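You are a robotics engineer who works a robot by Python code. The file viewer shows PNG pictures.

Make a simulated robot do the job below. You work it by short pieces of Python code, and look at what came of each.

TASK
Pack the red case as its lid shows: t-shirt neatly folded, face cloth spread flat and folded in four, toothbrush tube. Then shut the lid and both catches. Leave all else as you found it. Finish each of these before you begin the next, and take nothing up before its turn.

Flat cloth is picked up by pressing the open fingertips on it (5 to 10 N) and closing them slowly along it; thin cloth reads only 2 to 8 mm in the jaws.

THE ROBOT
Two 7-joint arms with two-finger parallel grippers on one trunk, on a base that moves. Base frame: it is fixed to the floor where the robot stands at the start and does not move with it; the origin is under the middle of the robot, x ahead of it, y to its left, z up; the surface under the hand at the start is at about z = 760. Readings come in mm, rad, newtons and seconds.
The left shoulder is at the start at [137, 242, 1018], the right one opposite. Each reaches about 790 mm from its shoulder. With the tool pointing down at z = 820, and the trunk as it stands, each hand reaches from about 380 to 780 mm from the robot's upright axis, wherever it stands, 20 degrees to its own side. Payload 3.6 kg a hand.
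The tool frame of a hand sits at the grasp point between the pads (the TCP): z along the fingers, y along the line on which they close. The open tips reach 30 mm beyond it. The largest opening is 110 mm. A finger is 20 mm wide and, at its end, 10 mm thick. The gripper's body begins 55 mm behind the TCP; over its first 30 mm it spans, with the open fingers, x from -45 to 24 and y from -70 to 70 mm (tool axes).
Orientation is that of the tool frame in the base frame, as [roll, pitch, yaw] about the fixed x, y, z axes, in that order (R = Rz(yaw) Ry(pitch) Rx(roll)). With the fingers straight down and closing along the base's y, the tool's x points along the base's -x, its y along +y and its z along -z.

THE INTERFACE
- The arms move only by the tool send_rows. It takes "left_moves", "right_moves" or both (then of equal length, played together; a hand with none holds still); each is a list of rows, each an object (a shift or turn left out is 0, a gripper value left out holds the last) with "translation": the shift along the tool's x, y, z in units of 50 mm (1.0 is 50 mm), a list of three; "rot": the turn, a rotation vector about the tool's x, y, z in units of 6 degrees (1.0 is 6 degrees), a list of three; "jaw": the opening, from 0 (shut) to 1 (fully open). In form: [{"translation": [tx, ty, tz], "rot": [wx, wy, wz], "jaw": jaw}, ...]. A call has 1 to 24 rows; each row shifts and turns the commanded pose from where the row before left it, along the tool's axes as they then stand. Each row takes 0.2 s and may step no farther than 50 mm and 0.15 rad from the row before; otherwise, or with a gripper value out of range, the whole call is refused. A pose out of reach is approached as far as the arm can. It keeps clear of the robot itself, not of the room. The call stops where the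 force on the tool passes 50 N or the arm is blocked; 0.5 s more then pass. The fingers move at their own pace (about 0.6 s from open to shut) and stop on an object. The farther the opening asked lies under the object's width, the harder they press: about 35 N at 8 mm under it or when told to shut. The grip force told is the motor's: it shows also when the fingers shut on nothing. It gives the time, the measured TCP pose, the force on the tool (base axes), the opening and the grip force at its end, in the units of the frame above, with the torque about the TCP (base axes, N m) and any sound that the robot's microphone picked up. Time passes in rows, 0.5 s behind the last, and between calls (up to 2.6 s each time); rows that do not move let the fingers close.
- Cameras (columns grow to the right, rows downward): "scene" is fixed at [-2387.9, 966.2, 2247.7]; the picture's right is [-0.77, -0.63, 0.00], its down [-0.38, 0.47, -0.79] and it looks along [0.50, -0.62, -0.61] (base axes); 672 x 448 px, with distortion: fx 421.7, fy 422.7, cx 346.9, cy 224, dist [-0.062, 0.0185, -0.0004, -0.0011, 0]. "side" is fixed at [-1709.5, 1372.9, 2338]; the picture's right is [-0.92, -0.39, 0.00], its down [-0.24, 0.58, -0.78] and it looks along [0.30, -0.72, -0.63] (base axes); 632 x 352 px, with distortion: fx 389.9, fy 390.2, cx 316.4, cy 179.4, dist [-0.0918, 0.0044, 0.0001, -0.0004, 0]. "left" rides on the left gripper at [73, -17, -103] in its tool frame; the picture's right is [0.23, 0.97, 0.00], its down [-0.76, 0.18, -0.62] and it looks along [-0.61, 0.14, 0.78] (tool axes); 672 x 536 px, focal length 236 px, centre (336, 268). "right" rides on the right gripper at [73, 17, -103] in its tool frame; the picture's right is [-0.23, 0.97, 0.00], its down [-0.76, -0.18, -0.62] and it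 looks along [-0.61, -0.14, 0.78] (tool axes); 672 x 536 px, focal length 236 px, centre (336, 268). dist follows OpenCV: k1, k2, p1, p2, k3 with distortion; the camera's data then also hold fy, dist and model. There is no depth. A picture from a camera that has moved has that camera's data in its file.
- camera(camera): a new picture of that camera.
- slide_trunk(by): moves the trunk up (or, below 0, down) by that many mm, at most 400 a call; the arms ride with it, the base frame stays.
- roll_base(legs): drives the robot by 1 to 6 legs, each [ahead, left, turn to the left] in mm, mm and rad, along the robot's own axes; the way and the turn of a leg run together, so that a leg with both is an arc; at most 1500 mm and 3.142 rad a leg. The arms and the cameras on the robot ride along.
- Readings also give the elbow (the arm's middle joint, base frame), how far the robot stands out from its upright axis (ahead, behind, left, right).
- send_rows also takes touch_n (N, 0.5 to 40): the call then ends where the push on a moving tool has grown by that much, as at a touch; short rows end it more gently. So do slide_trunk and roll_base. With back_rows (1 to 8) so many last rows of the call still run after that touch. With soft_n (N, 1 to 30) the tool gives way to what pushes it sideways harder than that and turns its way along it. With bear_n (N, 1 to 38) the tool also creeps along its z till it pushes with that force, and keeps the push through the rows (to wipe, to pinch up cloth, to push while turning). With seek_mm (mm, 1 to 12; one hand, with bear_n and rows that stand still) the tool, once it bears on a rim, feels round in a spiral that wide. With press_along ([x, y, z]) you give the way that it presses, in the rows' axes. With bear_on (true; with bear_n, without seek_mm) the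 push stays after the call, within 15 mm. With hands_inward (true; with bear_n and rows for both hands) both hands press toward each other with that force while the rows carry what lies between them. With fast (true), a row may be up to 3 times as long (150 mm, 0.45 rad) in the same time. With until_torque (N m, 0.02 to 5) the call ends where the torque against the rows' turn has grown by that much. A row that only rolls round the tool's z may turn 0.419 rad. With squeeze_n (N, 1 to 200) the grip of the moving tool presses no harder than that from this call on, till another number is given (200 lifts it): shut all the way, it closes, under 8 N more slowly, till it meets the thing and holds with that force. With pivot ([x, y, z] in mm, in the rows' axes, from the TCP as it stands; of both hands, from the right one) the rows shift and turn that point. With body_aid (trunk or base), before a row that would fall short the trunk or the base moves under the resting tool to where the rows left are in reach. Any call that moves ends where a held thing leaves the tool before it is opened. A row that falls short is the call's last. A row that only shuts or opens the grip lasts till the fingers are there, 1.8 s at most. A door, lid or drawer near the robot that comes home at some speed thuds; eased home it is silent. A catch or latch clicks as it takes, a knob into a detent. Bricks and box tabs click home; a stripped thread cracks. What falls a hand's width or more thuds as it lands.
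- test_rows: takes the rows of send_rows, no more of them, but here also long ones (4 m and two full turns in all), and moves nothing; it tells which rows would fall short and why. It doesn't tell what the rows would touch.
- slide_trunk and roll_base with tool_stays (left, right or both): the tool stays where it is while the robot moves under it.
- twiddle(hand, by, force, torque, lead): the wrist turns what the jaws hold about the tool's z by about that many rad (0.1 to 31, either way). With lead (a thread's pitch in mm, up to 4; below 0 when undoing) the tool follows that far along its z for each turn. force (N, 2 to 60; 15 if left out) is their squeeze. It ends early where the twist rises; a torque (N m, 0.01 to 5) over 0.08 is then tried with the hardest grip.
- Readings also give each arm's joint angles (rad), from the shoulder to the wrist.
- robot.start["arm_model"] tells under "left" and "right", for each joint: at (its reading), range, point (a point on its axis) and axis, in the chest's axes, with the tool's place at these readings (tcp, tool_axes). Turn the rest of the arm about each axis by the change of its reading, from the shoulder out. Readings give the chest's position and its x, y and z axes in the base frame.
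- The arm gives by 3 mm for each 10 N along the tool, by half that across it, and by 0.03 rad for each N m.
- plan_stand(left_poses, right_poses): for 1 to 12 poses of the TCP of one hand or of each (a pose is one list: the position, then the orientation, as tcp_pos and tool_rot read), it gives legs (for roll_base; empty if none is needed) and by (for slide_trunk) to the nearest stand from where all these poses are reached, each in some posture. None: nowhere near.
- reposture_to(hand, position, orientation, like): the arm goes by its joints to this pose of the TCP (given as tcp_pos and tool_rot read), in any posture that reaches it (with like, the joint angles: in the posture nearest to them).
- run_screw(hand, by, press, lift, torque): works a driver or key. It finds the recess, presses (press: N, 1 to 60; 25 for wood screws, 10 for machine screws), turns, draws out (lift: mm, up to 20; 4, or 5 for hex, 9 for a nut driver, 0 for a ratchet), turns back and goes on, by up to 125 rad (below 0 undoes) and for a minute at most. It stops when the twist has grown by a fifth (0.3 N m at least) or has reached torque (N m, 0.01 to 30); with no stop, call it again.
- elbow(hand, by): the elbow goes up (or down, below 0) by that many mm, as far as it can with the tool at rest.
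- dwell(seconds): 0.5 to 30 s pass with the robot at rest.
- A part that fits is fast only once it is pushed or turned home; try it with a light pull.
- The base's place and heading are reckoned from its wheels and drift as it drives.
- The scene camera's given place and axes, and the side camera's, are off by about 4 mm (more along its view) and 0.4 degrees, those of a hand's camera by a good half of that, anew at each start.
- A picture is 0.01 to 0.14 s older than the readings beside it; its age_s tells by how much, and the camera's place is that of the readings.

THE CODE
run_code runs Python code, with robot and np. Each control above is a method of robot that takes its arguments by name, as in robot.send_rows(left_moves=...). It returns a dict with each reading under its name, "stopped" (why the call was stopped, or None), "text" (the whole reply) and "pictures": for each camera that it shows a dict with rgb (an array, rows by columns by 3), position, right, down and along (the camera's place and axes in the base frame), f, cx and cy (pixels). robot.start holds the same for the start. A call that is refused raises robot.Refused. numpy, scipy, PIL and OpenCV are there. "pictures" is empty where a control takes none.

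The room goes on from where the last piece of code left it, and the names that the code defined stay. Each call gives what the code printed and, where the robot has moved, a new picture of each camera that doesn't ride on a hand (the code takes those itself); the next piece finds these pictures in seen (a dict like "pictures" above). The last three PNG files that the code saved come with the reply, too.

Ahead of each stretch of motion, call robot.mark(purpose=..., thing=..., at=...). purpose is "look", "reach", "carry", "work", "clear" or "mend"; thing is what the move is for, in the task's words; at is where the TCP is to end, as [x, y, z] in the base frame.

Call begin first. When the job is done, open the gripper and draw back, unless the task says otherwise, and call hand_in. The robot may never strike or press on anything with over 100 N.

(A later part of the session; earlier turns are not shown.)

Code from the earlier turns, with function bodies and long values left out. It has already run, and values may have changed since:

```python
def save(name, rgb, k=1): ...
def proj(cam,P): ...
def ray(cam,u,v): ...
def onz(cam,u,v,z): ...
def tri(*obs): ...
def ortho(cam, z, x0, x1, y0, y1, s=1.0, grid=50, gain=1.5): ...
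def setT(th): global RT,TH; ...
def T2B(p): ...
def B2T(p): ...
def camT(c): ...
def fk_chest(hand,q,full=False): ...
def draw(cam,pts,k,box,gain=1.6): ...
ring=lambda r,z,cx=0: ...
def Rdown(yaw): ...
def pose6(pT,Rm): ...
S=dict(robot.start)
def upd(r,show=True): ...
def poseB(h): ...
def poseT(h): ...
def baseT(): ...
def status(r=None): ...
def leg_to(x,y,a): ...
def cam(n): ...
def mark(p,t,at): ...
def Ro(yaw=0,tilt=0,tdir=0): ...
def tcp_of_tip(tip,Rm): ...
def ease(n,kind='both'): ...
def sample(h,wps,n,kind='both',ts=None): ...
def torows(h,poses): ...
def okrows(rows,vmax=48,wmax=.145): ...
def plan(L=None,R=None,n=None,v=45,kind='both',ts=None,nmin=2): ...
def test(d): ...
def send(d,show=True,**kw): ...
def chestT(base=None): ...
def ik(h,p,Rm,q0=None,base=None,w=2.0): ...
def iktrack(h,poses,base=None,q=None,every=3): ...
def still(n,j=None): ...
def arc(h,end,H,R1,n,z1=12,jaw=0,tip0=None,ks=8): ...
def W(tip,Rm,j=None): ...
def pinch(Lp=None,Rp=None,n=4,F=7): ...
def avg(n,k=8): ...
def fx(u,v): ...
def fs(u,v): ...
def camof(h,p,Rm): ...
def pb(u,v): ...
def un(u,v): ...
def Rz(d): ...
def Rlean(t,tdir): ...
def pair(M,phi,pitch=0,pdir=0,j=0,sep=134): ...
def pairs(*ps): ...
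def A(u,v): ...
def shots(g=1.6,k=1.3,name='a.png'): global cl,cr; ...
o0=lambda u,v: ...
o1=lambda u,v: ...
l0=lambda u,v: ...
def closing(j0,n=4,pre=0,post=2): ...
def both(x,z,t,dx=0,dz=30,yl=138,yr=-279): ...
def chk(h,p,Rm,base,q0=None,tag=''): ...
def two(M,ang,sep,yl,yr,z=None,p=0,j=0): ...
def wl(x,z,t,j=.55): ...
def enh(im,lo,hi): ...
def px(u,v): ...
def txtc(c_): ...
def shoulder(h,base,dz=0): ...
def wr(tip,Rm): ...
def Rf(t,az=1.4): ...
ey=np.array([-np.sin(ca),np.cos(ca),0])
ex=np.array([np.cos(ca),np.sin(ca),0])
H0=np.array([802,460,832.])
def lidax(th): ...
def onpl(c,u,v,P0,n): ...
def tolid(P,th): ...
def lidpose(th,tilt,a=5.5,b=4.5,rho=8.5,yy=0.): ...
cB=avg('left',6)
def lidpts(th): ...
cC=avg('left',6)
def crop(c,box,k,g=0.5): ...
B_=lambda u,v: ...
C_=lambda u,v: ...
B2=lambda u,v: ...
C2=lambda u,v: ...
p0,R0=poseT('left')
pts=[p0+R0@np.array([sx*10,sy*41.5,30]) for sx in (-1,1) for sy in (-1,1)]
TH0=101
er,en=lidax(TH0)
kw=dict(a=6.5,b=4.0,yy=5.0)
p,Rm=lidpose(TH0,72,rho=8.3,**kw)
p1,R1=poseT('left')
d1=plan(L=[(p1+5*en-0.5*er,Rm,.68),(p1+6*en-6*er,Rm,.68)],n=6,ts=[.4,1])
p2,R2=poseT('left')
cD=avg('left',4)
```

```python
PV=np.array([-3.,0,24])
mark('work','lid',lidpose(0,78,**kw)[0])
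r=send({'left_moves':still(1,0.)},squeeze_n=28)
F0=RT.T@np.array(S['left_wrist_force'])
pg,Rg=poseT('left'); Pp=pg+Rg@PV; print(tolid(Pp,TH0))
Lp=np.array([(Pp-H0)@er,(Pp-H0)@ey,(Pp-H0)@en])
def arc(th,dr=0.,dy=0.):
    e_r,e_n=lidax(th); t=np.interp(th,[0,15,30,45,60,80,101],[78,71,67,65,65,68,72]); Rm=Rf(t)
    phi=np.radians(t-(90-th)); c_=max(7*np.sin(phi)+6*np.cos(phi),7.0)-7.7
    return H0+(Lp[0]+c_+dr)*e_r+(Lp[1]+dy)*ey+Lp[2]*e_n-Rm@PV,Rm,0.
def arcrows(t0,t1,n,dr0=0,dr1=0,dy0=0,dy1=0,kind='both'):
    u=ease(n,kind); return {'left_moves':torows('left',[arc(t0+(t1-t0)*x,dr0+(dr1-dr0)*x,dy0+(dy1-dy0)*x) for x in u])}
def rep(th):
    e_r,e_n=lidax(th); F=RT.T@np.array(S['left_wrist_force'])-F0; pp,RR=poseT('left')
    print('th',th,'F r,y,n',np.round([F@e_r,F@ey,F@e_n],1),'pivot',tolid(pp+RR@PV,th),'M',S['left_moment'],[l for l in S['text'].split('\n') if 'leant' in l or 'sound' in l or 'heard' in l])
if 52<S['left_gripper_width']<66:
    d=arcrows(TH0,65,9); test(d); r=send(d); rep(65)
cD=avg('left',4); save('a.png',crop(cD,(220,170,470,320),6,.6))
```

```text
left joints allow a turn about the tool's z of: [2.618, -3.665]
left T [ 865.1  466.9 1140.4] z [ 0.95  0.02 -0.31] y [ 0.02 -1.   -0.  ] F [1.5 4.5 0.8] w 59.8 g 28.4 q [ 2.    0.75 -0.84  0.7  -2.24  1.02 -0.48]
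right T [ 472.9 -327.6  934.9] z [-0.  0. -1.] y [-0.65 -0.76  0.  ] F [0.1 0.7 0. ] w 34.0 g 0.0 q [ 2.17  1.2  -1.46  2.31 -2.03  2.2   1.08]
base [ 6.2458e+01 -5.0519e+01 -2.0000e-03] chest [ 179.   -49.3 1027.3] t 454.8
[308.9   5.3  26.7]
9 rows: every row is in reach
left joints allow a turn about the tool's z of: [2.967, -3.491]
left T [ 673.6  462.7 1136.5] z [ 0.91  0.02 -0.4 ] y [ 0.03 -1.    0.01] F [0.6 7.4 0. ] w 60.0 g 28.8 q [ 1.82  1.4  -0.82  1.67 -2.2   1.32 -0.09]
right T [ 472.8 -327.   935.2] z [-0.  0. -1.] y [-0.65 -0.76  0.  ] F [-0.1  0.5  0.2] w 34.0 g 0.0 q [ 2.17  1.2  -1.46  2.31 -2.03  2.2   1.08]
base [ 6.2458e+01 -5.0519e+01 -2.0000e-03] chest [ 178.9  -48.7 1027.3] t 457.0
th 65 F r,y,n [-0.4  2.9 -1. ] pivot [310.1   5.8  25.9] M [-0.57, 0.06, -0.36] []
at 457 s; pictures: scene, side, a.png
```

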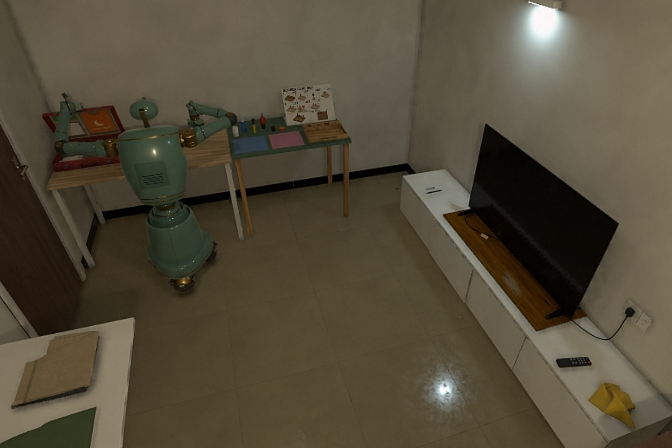

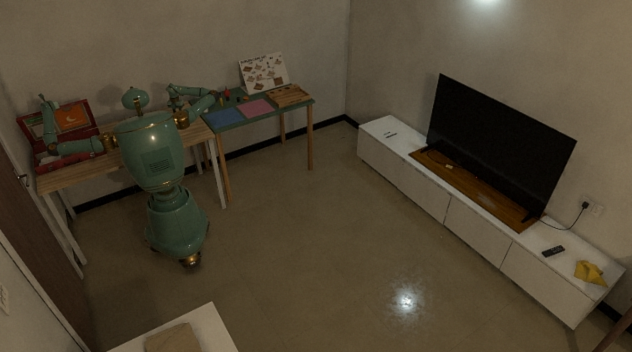

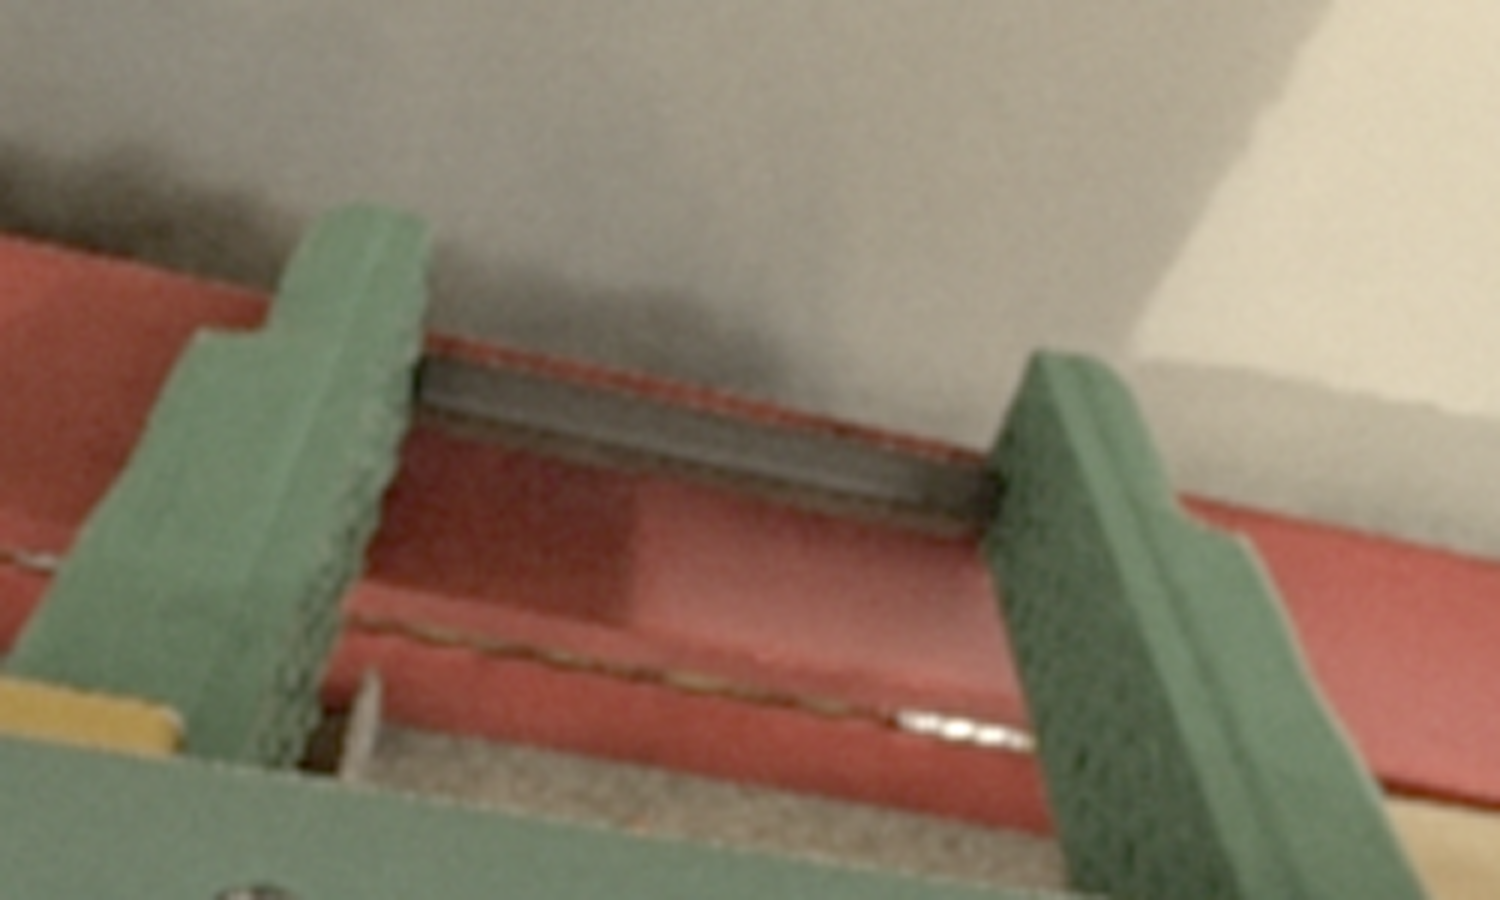

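```python
d=arcrows(65,25,9,0,0,0,1.5); t=test(d)
if 'every row' in t['text']:
    r=send(d); rep(25); print(B2T(S['left_elbow']))
cD=avg('left',4); save('a.png',crop(cD,(220,170,470,320),6,.6)); save('b.png',crop(cD,(0,0,672,400),2,.7))
```

```text
9 rows: every row is in reach
left joints allow a turn about the tool's z of: [4.538, -3.142]
left T [ 511.9  458.8 1000.4] z [ 0.93  0.02 -0.37] y [ 0.02 -1.   -0.  ] F [ 0.   1.2 -1. ] w 59.8 g 28.9 q [ 1.84  2.16 -1.35  2.29 -1.89  0.59  0.18]
right T [ 472.6 -327.6  935.1] z [-0.  0. -1.] y [-0.65 -0.76  0.  ] F [-0.1  0.4  0.4] w 34.0 g 0.1 q [ 2.17  1.2  -1.46  2.31 -2.03  2.2   1.07]
base [ 6.2458e+01 -5.0519e+01 -2.0000e-03] chest [ 178.8  -49.3 1027.2] t 459.1
th 25 F r,y,n [ 0.6 -3.2 -2.3] pivot [309.9   5.8  28.3] M [-0.34, 0.09, -0.19] []
[  48.06146073  467.12258133 1037.        ]
at 459 s; pictures: scene, side, a.png, b.png
```

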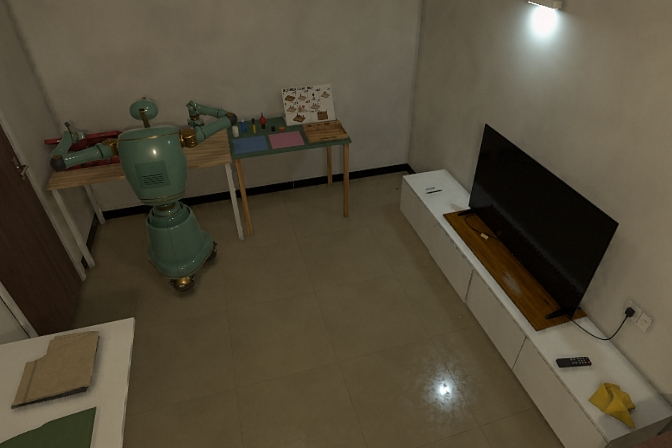

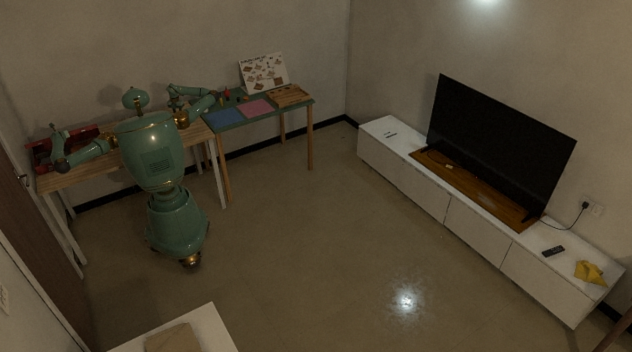

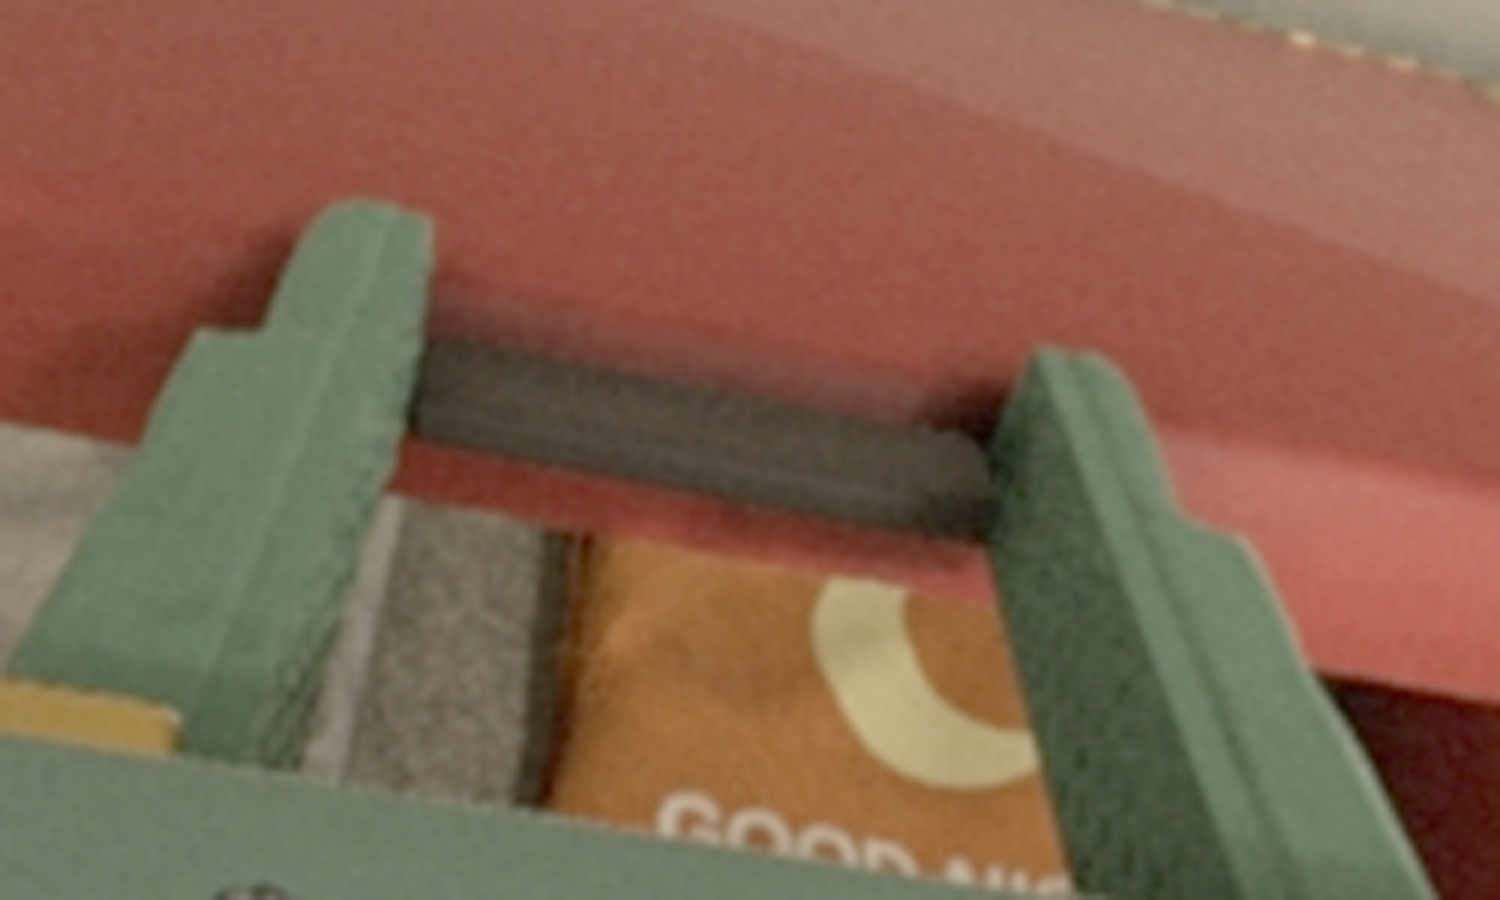

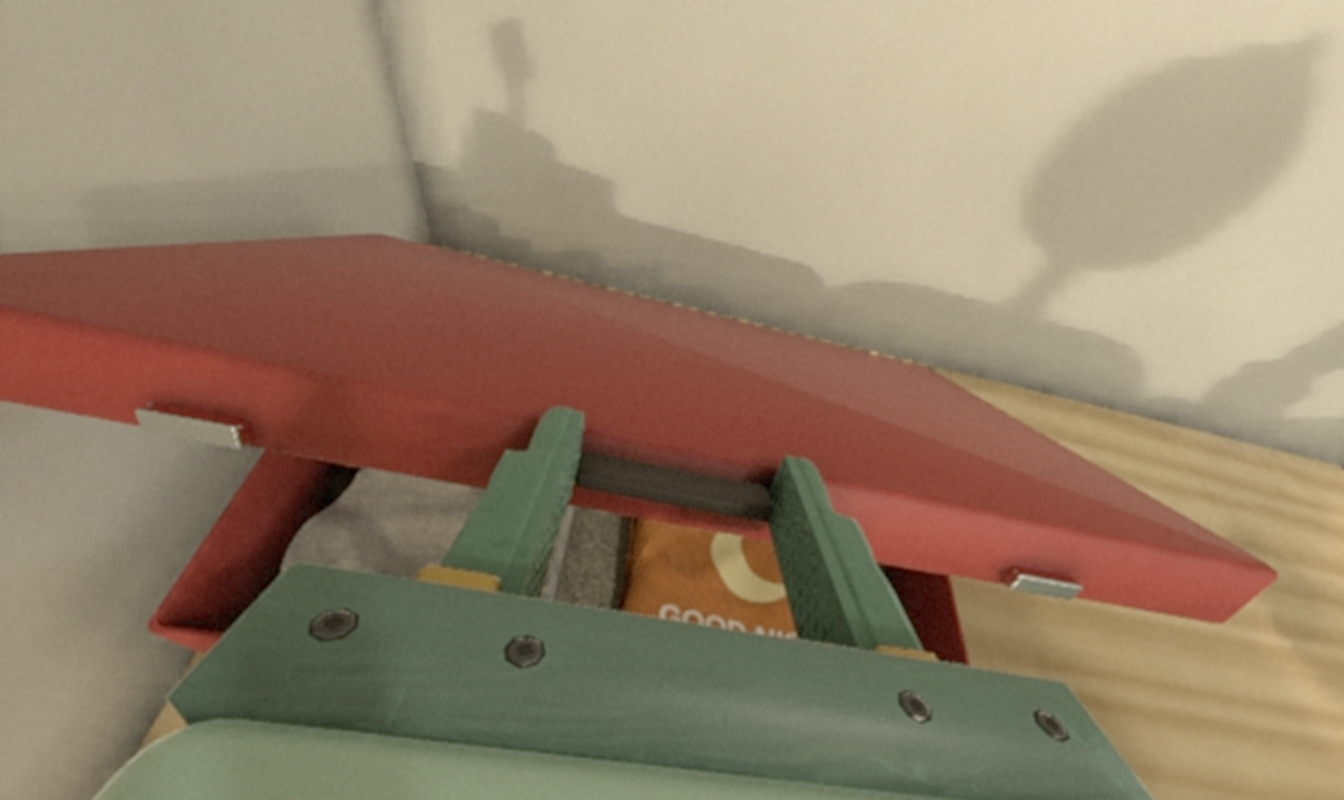

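```python
d=arcrows(25,3.5,6,0,0,1.5,1.0); t=test(d)
if 'every row' in t['text']:
    r=send(d); rep(3.5)
    if not r['stopped']:
        d=arcrows(3.5,-2.5,10,0,0,1.0,1.0,kind='none') if False else {'left_moves':torows('left',[arc(th,0,1.0) for th in np.linspace(3.0,-2.5,10)])}
        r=send(d,touch_n=7); rep(0)
print(B2T(S['left_elbow']))
cD=avg('left',4); save('b.png',crop(cD,(0,0,672,536),2,.7))
```

```text
6 rows: every row is in reach
left joints allow a turn about the tool's z of: [3.84, -3.316]
left T [473.2 459.7 884.8] z [ 0.97  0.02 -0.23] y [ 0.02 -1.    0.01] F [-0.9  4.4 -1.3] w 60.0 g 28.6 q [ 2.08  2.35 -1.99  2.32 -2.22  0.13  0.3 ]
right T [ 472.5 -327.3  935.3] z [-0.  0. -1.] y [-0.65 -0.76  0.  ] F [-0.2  0.5  0.1] w 34.0 g 0.0 q [ 2.17  1.2  -1.46  2.31 -2.03  2.2   1.08]
base [ 6.2403e+01 -5.0435e+01 -2.0000e-03] chest [ 178.7  -48.9 1027.3] t 460.8
th 3.5 F r,y,n [ 2.3  0.  -2.2] pivot [308.2   7.6  25.6] M [-0.78, -0.02, -1.04] []
STOPPED: stopped in row 10 (left hand): the force on the tool changed by as much as was asked; the commanded pose now lies on the row's line, as far along as the tool got
left joints allow a turn about the tool's z of: [3.84, -3.316]|stopped in row 10 (left hand): the force on the tool changed by as much as was asked; the commanded pose now lies on the row's line, as far along as the tool got
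left T [470.6 458.1 861.5] z [ 0.98  0.02 -0.2 ] y [ 0.02 -1.   -0.  ] F [1.3 1.  0.7] w 59.8 g 29.1 q [ 2.16  2.38 -2.12  2.29 -2.27  0.08  0.27]
right T [ 472.6 -327.7  935.1] z [-0.  0. -1.] y [-0.65 -0.76  0.  ] F [-0.3  0.4  0. ] w 34.0 g 0.1 q [ 2.17  1.2  -1.46  2.31 -2.03  2.2   1.08]
base [ 6.2458e+01 -5.0519e+01 -2.0000e-03] chest [ 178.8  -49.4 1027.2] t 463.3
th 0 F r,y,n [ 0.3 -3.5 -0.1] pivot [308.5   6.2  21.7] M [-0.04, -0.04, -0.16] []
[9.42812804e-01 4.26341789e+02 9.51900000e+02]
at 463 s; pictures: scene, side, b.png
```

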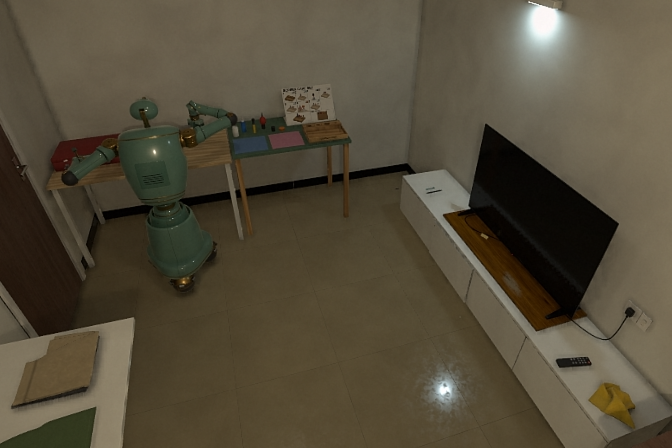

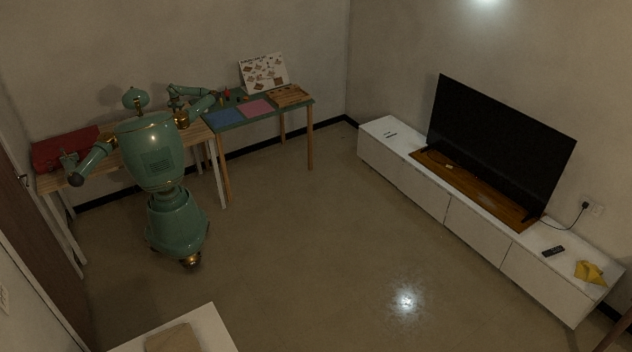

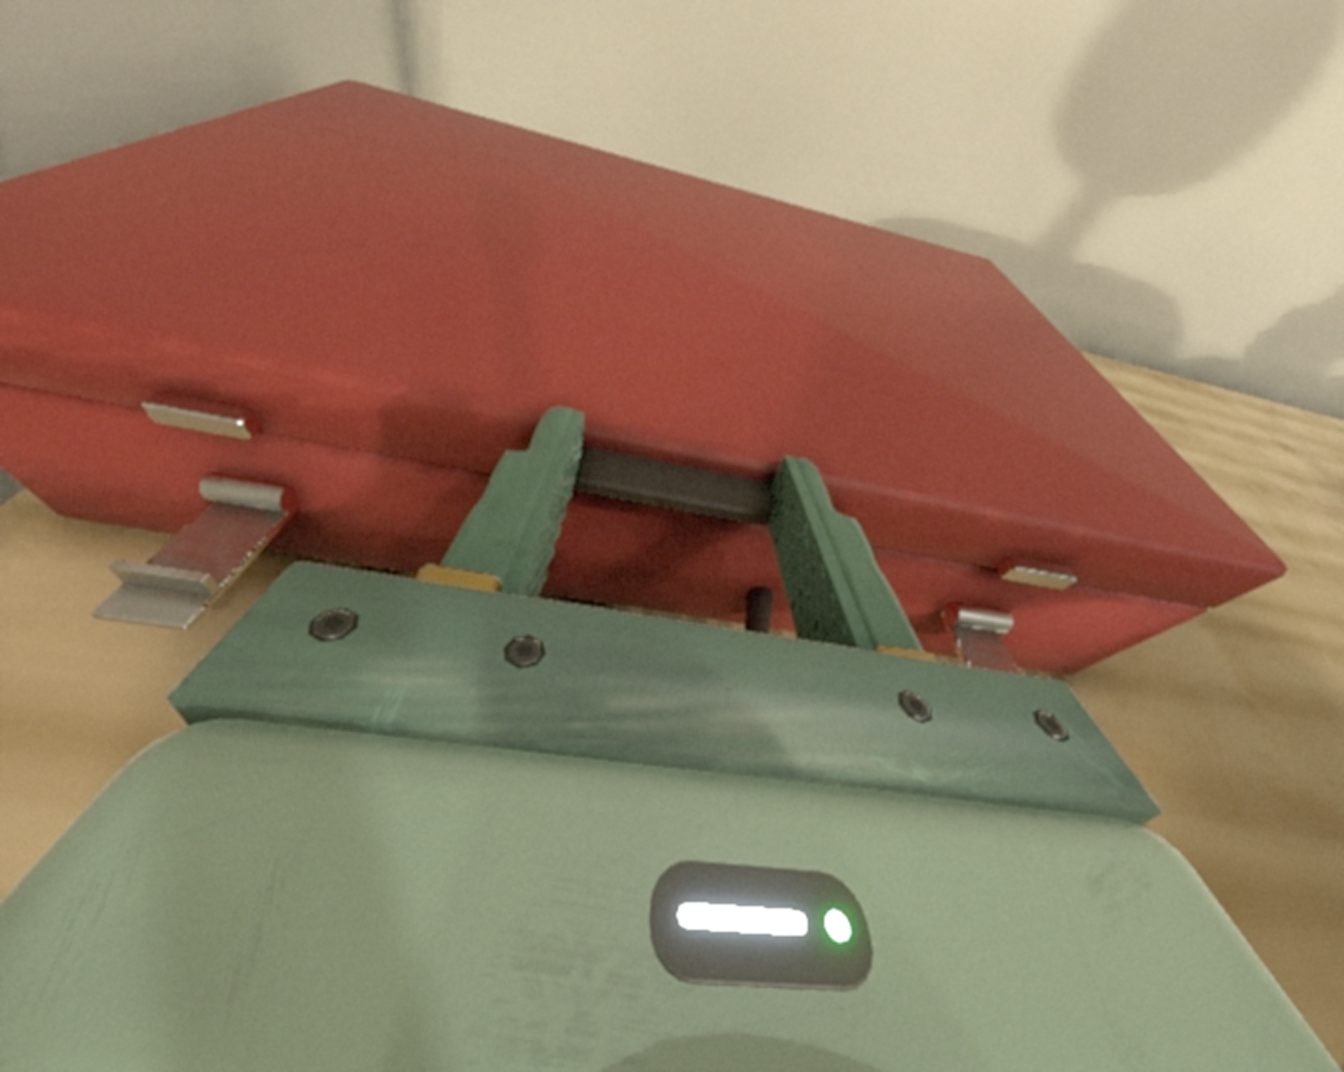

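```python
cE=cD
save('a.png',np.hstack([crop(cE,(35,185,165,325),7,.7),crop(cE,(450,250,580,390),7,.7)]))
def tc(P): D=P-H0; return np.round([D@ex,D@ey,P[2]],1)
Pw=H0-301*ex
for nm,u,v in [('seam',380,450),('seam',1130,596),('seamend',1212,607),('top',400,385),('corner',1285,568),('bottomL',60,515),('bottom',330,558)]:
    print(nm,tc(onpl(cE,u/2,v/2,Pw,ex)))
for nm,u,v in [('barL l',203,488),('barL r',287,499),('barR l',957,617),('barR r',1012,625)]:
    print(nm,tc(onpl(cE,u/2,v/2,Pw-4*ex,ex)))
for nm,u,v in [('strL l',143,405),('strL r',247,422),('strR l',1008,570),('strR r',1076,578)]:
    print(nm,tc(onpl(cE,u/2,v/2,Pw-6*ex,ex)))
for z in (795,800,805,810): print(z,tc(onz(cE,94/2,615/2,z)),tc(onz(cE,188/2,628/2,z)))
```

```text
seam [-301.    99.   835.6]
seam [-301.  -195.5  832.8]
seamend [-301.  -234.2  835.4]
top [-301.    87.2  863.2]
corner [-301.  -230.7  863.6]
bottomL [-301.   234.9  765.5]
bottom [-301.   135.6  764.8]
barL l [-305.   163.   804.4]
barL r [-305.   135.3  806.3]
barR l [-305.  -135.   803.4]
barR r [-305.  -161.9  804.3]
strL l [-307.   159.6  841.9]
strL r [-307.   131.8  843. ]
strR l [-307.  -127.4  840.8]
strR r [-307.  -154.8  843.4]
795 [-351.6  168.5  795. ] [-351.8  143.1  795. ]
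800 [-353.6  163.9  800. ] [-353.8  139.3  800. ]
805 [-355.7  159.4  805. ] [-355.9  135.6  805. ]
810 [-357.7  154.9  810. ] [-357.9  131.9  810. ]
at 463 s; pictures: a.png
```

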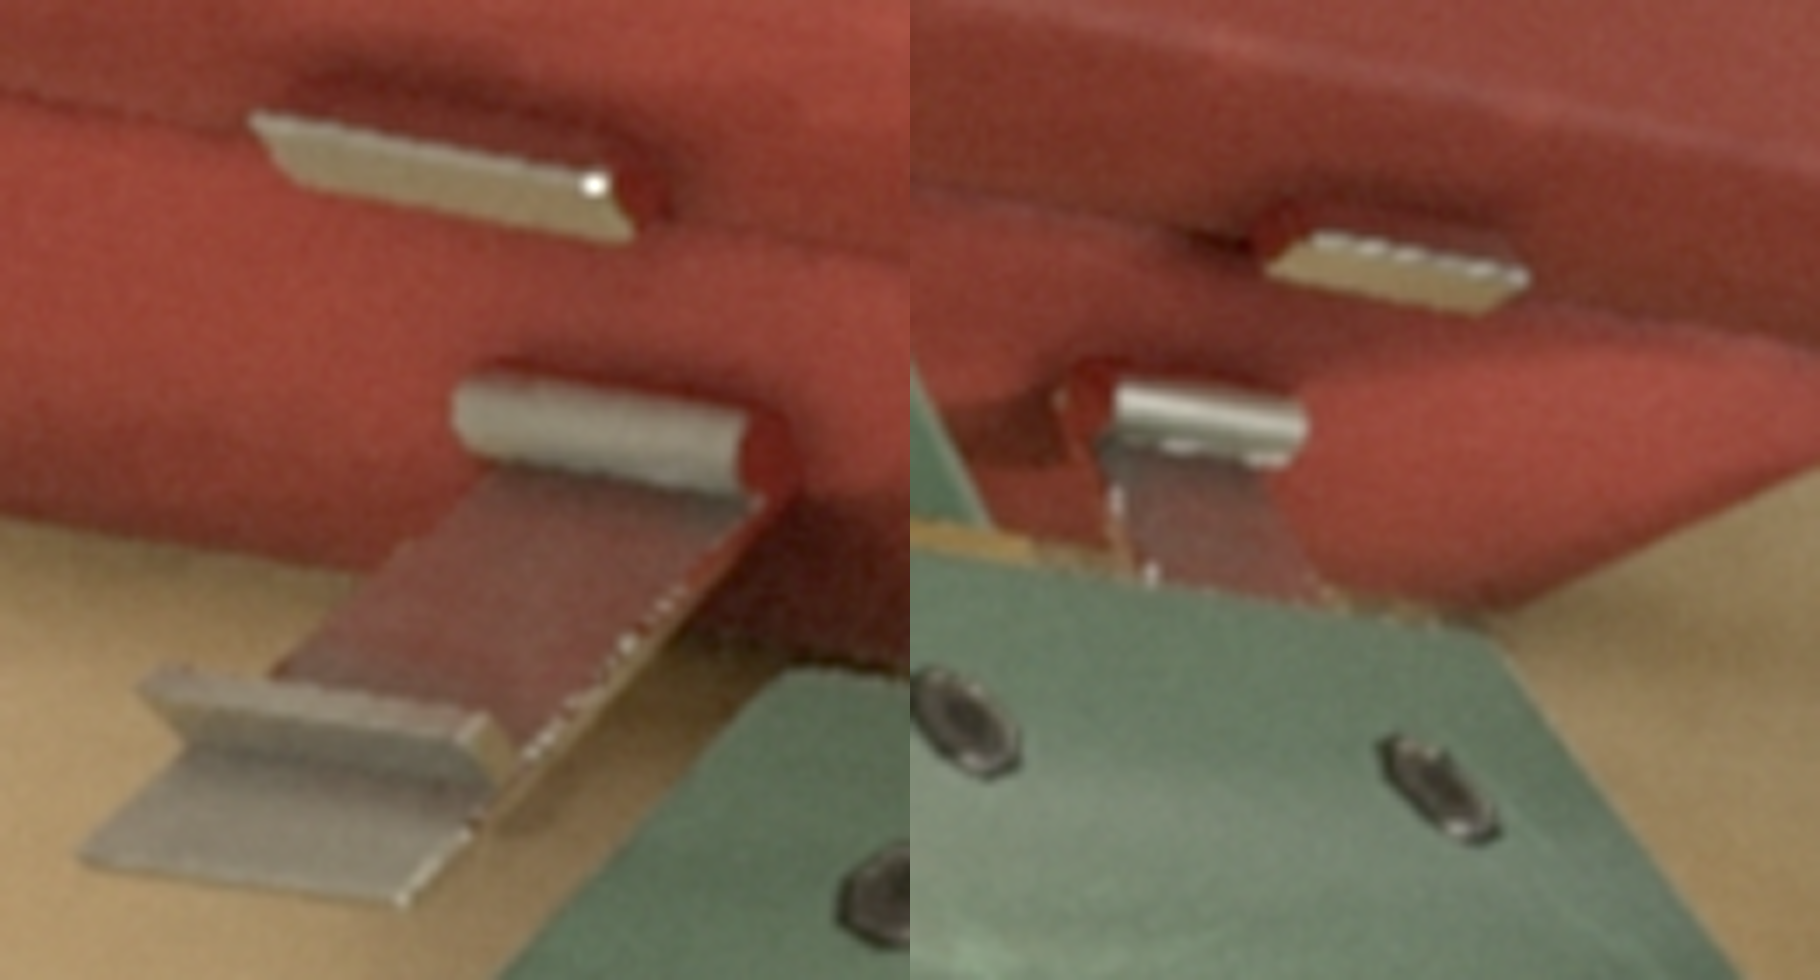

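```python
def cpt(xp,yp,z): return np.array([*(H0+xp*ex+yp*ey)[:2],z])
def catchpose(xp,yp,z,az,tilt=55):
    "the foremost upper corner of the shut fingers at case coords"
    Rm=Rf(tilt,1.4+az); side=np.sign(az)*min(abs(az)/3,8.)   # tool y points to the right
    tip=cpt(xp,yp,z)-10*Rm[:,0]-side*Rm[:,1]
    return tcp_of_tip(tip,Rm),Rm
for base in [(45,-45,np.radians(25)),(50,-25,np.radians(22)),(55,-40,np.radians(18))]:
    print(base); q=np.array(S['left_joint angles'])
    p,Rm=poseT('left'); q=chk('left',p-45*Rm[:,2],Rm,base,q,'back')
    for k,a_ in {'l0':(-375,150,792,5),'l1':(-311,150,845,5),'r0':(-375,-139,792,-25),'r1':(-345,-139,792,-25),'r2':(-311,-139,845,-25)}.items(): q=chk('left',*catchpose(*a_),base,q,k)
    q=None
    for tip,Rm in [([590,400,864],Rf(38,60)),([580,420,864],Rf(42,60))]: q=chk('right',tcp_of_tip(tip,Rm),Rm,base,q,'press')
```

```text
(45, -45, np.float64(0.4363323129985824))
back left [427. 457. 871.] err 35 0.09 [ 2.62  1.66 -2.55  2.29 -2.84  0.27  0.97] margin 0.02 elbow [-62. 518. 995.]
l0 left [393. 599. 801.] err 0 0.00 [ 2.47  1.49 -2.54  1.86 -1.85  0.25  0.1 ] margin 0.02 elbow [ -23.  533. 1023.]
l1 left [457. 601. 854.] err 0 0.00 [ 2.41  1.3  -2.37  1.76 -1.77  0.34  0.14] margin 0.20 elbow [  30.  542. 1053.]
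r0 left [400. 317. 801.] err 0 0.00 [ 1.99  1.28 -2.15  2.42 -2.84  0.48  0.82] margin 0.02 elbow [  45.  545. 1016.]
r1 left [430. 317. 801.] err 0 0.00 [ 1.97  1.18 -2.1   2.34 -2.8   0.47  0.84] margin 0.06 elbow [  75.  545. 1017.]
r2 left [464. 318. 854.] err 0 0.00 [ 2.07  1.12 -1.99  2.29 -2.43  0.54  0.6 ] margin 0.22 elbow [  93.  544. 1036.]
press right [581. 384. 888.] err 0 0.00 [ 1.96 -0.16 -1.6   1.03 -2.24  1.2   0.37] margin 0.24 elbow [ 510.   -7. 1037.]
press right [570. 403. 886.] err 0 0.00 [ 1.95 -0.2  -1.63  1.02 -2.28  1.13  0.47] margin 0.20 elbow [ 502.    3. 1035.]
(50, -25, np.float64(0.3839724354387525))
back left [427. 457. 871.] err 28 0.07 [ 2.62  1.83 -2.55  2.38 -2.84  0.35  0.83] margin 0.02 elbow [-60. 523. 962.]
l0 left [393. 599. 801.] err 0 0.00 [ 2.49  1.69 -2.48  1.97 -2.01  0.4   0.07] margin 0.09 elbow [-36. 539. 992.]
l1 left [457. 601. 854.] err 0 0.00 [ 2.47  1.45 -2.38  1.88 -1.97  0.44  0.22] margin 0.19 elbow [  23.  558. 1034.]
r0 left [400. 317. 801.] err 4 0.01 [ 1.11  1.37 -1.25  2.49 -2.72  0.63  0.5 ] margin 0.02 elbow [ 35. 555. 965.]
r1 left [430. 317. 801.] err 0 0.00 [ 1.16  1.28 -1.24  2.43 -2.67  0.7   0.44] margin 0.08 elbow [ 60. 555. 950.]
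r2 left [464. 318. 854.] err 0 0.00 [ 1.3   1.19 -1.14  2.39 -2.45  0.87  0.29] margin 0.13 elbow [ 91. 556. 953.]
press right [581. 384. 888.] err 0 0.00 [ 1.95 -0.18 -1.58  1.08 -2.27  1.22  0.37] margin 0.22 elbow [ 513.   -7. 1035.]
press right [570. 403. 886.] err 0 0.00 [ 1.94 -0.22 -1.61  1.07 -2.31  1.14  0.47] margin 0.18 elbow [ 506.    3. 1033.]
(55, -40, np.float64(0.3141592653589793))
back left [427. 457. 871.] err 5 0.01 [ 2.62  2.   -2.55  2.37 -2.84  0.34  0.71] margin 0.02 elbow [-50. 486. 927.]
l0 left [393. 599. 801.] err 0 0.00 [ 2.56  1.91 -2.41  1.94 -1.86  0.58 -0.3 ] margin 0.15 elbow [-37. 502. 952.]
l1 left [457. 601. 854.] err 0 0.00 [ 2.53  1.65 -2.35  1.86 -1.87  0.56 -0.06] margin 0.22 elbow [  20.  533. 1003.]
r0 left [400. 317. 801.] err 8 0.02 [ 1.09  1.56 -1.29  2.49 -2.72  0.43  0.61] margin 0.02 elbow [  37.  537. 1005.]
r1 left [430. 317. 801.] err 0 0.00 [ 1.14  1.47 -1.28  2.46 -2.68  0.54  0.55] margin 0.05 elbow [ 59. 540. 987.]
r2 left [464. 318. 854.] err 0 0.00 [ 1.27  1.4  -1.14  2.43 -2.38  0.72  0.32] margin 0.09 elbow [ 82. 543. 984.]
press right [581. 384. 888.] err 1 0.00 [ 1.94 -0.38 -1.57  0.82 -2.19  1.18  0.25] margin 0.02 elbow [ 478.   -5. 1032.]
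press right [570. 403. 886.] err 7 0.01 [ 1.91 -0.38 -1.57  0.88 -2.28  1.11  0.36] margin 0.02 elbow [ 478.   -5. 1025.]
at 463 s; pictures: none, as the robot has not moved
```

```python
for base in [(20,-50,np.radians(25)),(25,-65,np.radians(27))]:
    print(base); q=np.array(S['left_joint angles']); b0=baseT()
    for f in (0,.5,1):
        q=chk('left',*catchpose(-385,150,815,5,52),tuple(b0+(np.array(base)-b0)*f),q,'pre %.1f'%f)
    for k,a_ in {'l0':(-345,150,792,5,52),'l1':(-311,150,845,5,52),'m':(-380,20,835,-12,50),'r0':(-370,-139,795,-28,50),'r1':(-345,-139,792,-28,50),'r2':(-311,-139,845,-28,50)}.items(): q=chk('left',*catchpose(*a_),base,q,k)
    q=None
    for tip,Rm in [([580,390,864],Rf(40,60))]: q=chk('right',tcp_of_tip(tip,Rm),Rm,base,q,'press')
```

```text
(20, -50, np.float64(0.4363323129985824))
pre 0.0 left [384. 599. 826.] err 0 0.00 [ 2.17  2.41 -1.85  1.89 -1.56  0.85 -0.81] margin 0.15 elbow [ -6. 422. 956.]
pre 0.5 left [384. 599. 826.] err 0 0.00 [ 2.24  1.99 -2.03  1.92 -1.73  0.68 -0.42] margin 0.54 elbow [-36. 484. 974.]
pre 1.0 left [384. 599. 826.] err 0 0.00 [ 2.3   1.46 -2.25  1.83 -1.78  0.43 -0.03] margin 0.31 elbow [ -38.  531. 1026.]
l0 left [424. 600. 803.] err 0 0.00 [ 2.18  1.3  -2.24  1.71 -1.79  0.3   0.12] margin 0.32 elbow [  12.  539. 1033.]
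l1 left [458. 601. 856.] err 0 0.00 [ 2.23  1.23 -2.15  1.65 -1.71  0.46  0.02] margin 0.42 elbow [  33.  539. 1048.]
m left [392. 472. 847.] err 0 0.00 [ 2.28  1.45 -2.16  2.11 -1.84  0.57 -0.07] margin 0.40 elbow [ -32.  532. 1030.]
r0 left [406. 318. 807.] err 0 0.00 [ 1.96  1.19 -2.    2.31 -2.38  0.53  0.42] margin 0.21 elbow [  49.  540. 1018.]
r1 left [431. 319. 804.] err 0 0.00 [ 1.97  1.11 -2.    2.22 -2.35  0.51  0.44] margin 0.29 elbow [  75.  538. 1020.]
r2 left [465. 319. 857.] err 0 0.00 [ 2.06  1.04 -1.91  2.15 -2.08  0.6   0.25] margin 0.36 elbow [  95.  535. 1041.]
press right [570. 373. 887.] err 0 0.00 [ 1.94 -0.12 -1.59  1.06 -2.27  1.17  0.38] margin 0.28 elbow [ 493.  -22. 1032.]
(25, -65, np.float64(0.47123889803846897))
pre 0.0 left [384. 599. 826.] err 0 0.00 [ 2.17  2.41 -1.85  1.89 -1.56  0.85 -0.81] margin 0.15 elbow [ -6. 422. 956.]
pre 0.5 left [384. 599. 826.] err 0 0.00 [ 2.24  1.96 -2.04  1.9  -1.7   0.67 -0.45] margin 0.52 elbow [-34. 480. 977.]
pre 1.0 left [384. 599. 826.] err 0 0.00 [ 2.29  1.39 -2.27  1.76 -1.62  0.39 -0.14] margin 0.29 elbow [ -32.  519. 1034.]
l0 left [424. 600. 803.] err 0 0.00 [ 2.17  1.23 -2.24  1.64 -1.57  0.27 -0.07] margin 0.32 elbow [  17.  525. 1037.]
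l1 left [458. 601. 856.] err 0 0.00 [ 2.27  1.15 -2.23  1.58 -1.51  0.4  -0.11] margin 0.34 elbow [  39.  524. 1058.]
m left [392. 472. 847.] err 0 0.00 [ 2.34  1.38 -2.23  2.05 -1.72  0.53 -0.16] margin 0.33 elbow [ -31.  519. 1039.]
r0 left [406. 318. 807.] err 0 0.00 [ 2.    1.16 -2.03  2.26 -2.27  0.49  0.33] margin 0.25 elbow [  42.  526. 1023.]
r1 left [431. 319. 804.] err 0 0.00 [ 2.    1.08 -2.03  2.18 -2.24  0.46  0.35] margin 0.33 elbow [  68.  524. 1025.]
r2 left [465. 319. 857.] err 0 0.00 [ 2.06  1.02 -1.91  2.11 -1.98  0.58  0.15] margin 0.41 elbow [  87.  521. 1042.]
press right [570. 373. 887.] err 0 0.00 [ 1.94 -0.11 -1.59  1.05 -2.29  1.18  0.39] margin 0.29 elbow [ 498.  -22. 1031.]
at 463 s; pictures: none, as the robot has not moved
```

```python
p,Rm=poseT('left')
mark('clear','lid',p-35*Rm[:,2])
r=send({'left_moves':still(2,.68)},show=False,squeeze_n=200)
pre=catchpose(-390,150,812,5,52)
d=plan(L=[(p-32*Rm[:,2],Rm,.68),(cpt(-398,75,858),Rf(66,3),.3),(pre[0],pre[1],0.)],v=40); t=test(d)
if 'every row' in t['text']:
    mark('reach','left catch',pre[0])
    r=send(d)
    cF0=avg('left',4)
    r=robot.roll_base(legs=[leg_to(22,-55,np.radians(25))],tool_stays='left'); upd(r,True)
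    print(B2T(S['left_elbow']),[l for l in S['text'].split('\n') if 'leant' in l or 'sound' in l or 'heard' in l])
shots(1.4,1.3); cF=avg('left',5)
```

```text
8 rows: every row is in reach
left joints allow a turn about the tool's z of: [4.363, -2.269]
left T [378.6 598.8 822.8] z [ 0.78  0.09 -0.61] y [ 0.12 -0.99  0.01] F [ 0.5  2.4 -0.9] w 0.0 g 24.3 q [ 1.    2.26 -1.66  1.89 -2.18 -0.48  0.95]
right T [ 472.7 -327.5  935.1] z [-0.  0. -1.] y [-0.65 -0.76  0.  ] F [-0.2  0.6  0. ] w 34.0 g 0.1 q [ 2.17  1.2  -1.46  2.31 -2.03  2.2   1.07]
base [ 6.2458e+01 -5.0519e+01 -2.0000e-03] chest [ 179.   -49.2 1027.1] t 466.0
left T [384.  595.9 822.6] z [ 0.78  0.08 -0.62] y [ 0.11 -0.99  0.01] F [-0.4  2.4 -1.3] w 0.0 g 24.1 q [-0.24  2.   -0.03  1.83 -2.31 -0.04  1.  ]
right T [ 511.8 -135.1  935.3] z [-0.  0. -1.] y [-0.28 -0.96 -0.  ] F [-0.5  0.5 -0.2] w 34.0 g 0.0 q [ 2.17  1.2  -1.46  2.31 -2.03  2.2   1.07]
base [ 22.894 -54.881   0.43 ] chest [ 128.4   -4.8 1027.2] t 470.0
[  12.53893341  519.16064484 1115.9       ] []
at 470 s; pictures: scene, side, a.png
```

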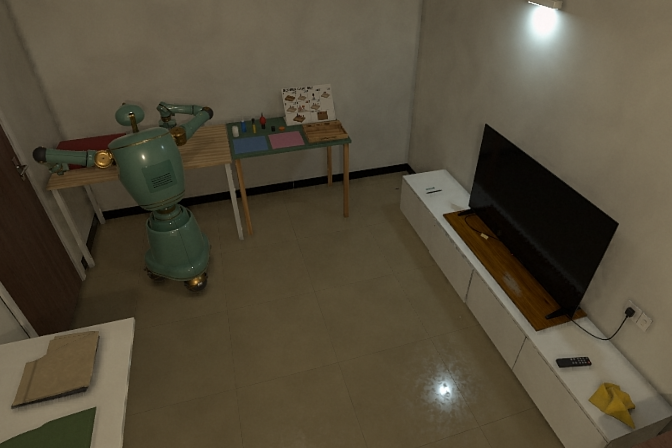

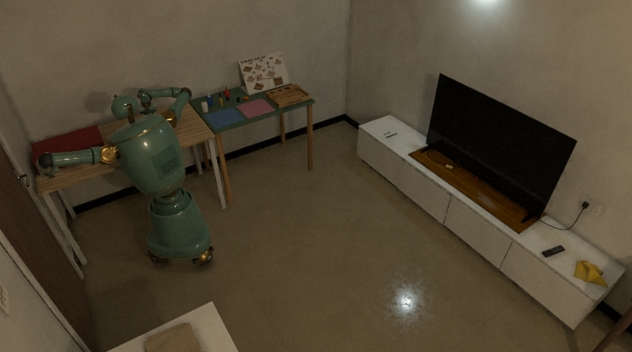

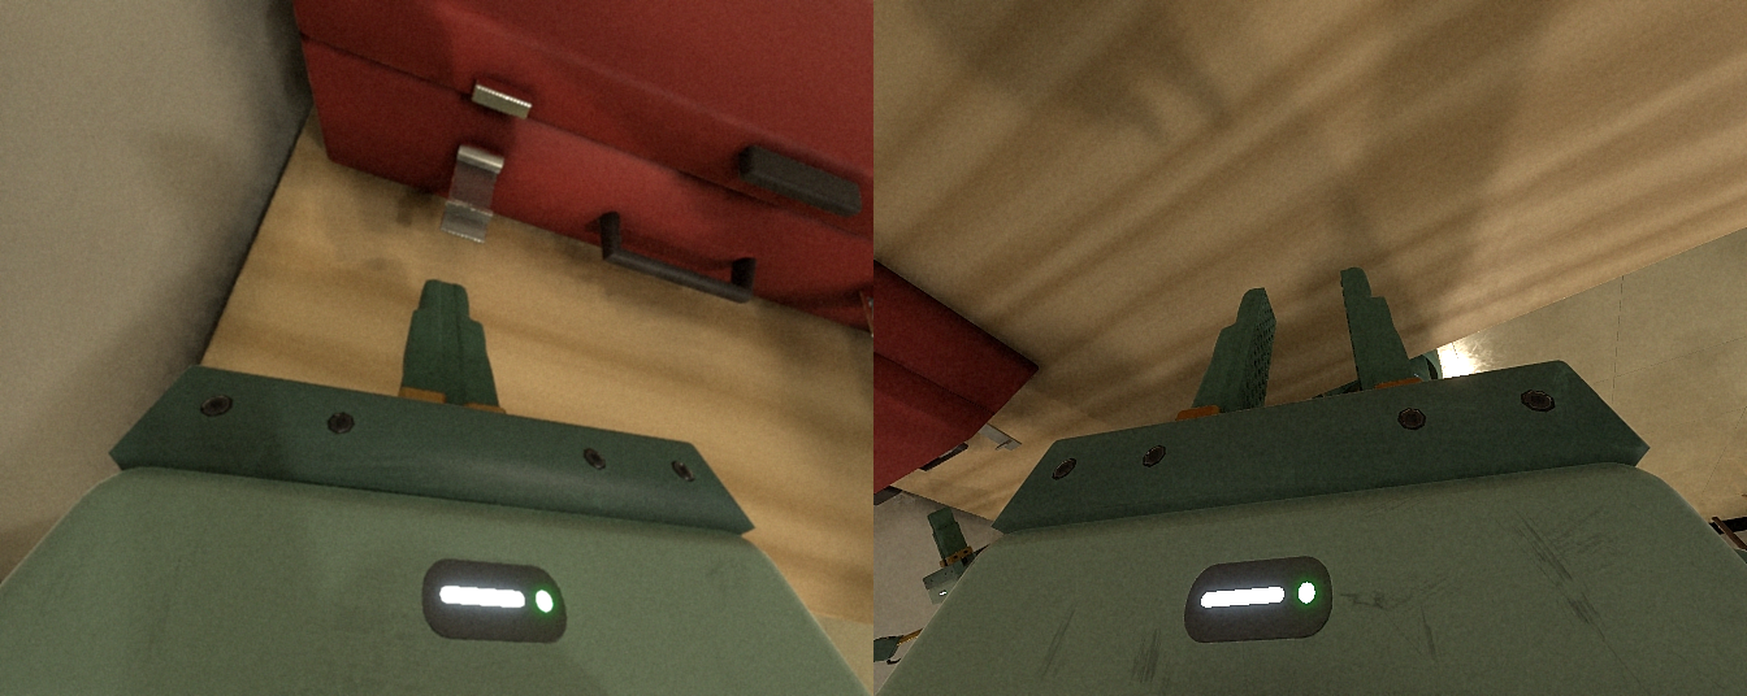

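```python
save('a.png',np.hstack([crop(cF0,(310,50,430,200),7,.7),crop(cF,(310,50,430,200),7,.7)]))
P_=lambda u,v:(u/1.3,v/1.3)
for nm,u,v,z in [('corner bottom',328,160,765),('bottom mid',560,228,765),('bottom right',868,329,765),('seam left',301,37,835),('seam mid',640,157,835),('strike l',476,84,842.5),('strike r',531,104,842.5),('bar l',460,152,805),('bar r',502,165,805),('tip l',440,231,803),('tip r',484,242,803)]:
    print(nm,tc(onz(cF,*P_(u,v),z)))
```

```text
corner bottom [-300.6  235.4  765. ]
bottom mid [-292.4   69.2  765. ]
bottom right [-288.7 -218.6  765. ]
seam left [-304.2  235.   835. ]
seam mid [-298.3   67.7  835. ]
strike l [-303.6  157.2  842.5]
strike r [-302.7  130.9  842.5]
bar l [-301.3  155.   805. ]
bar r [-299.9  129.9  805. ]
tip l [-352.3  154.6  803. ]
tip r [-350.4  130.3  803. ]
at 470 s; pictures: a.png
```

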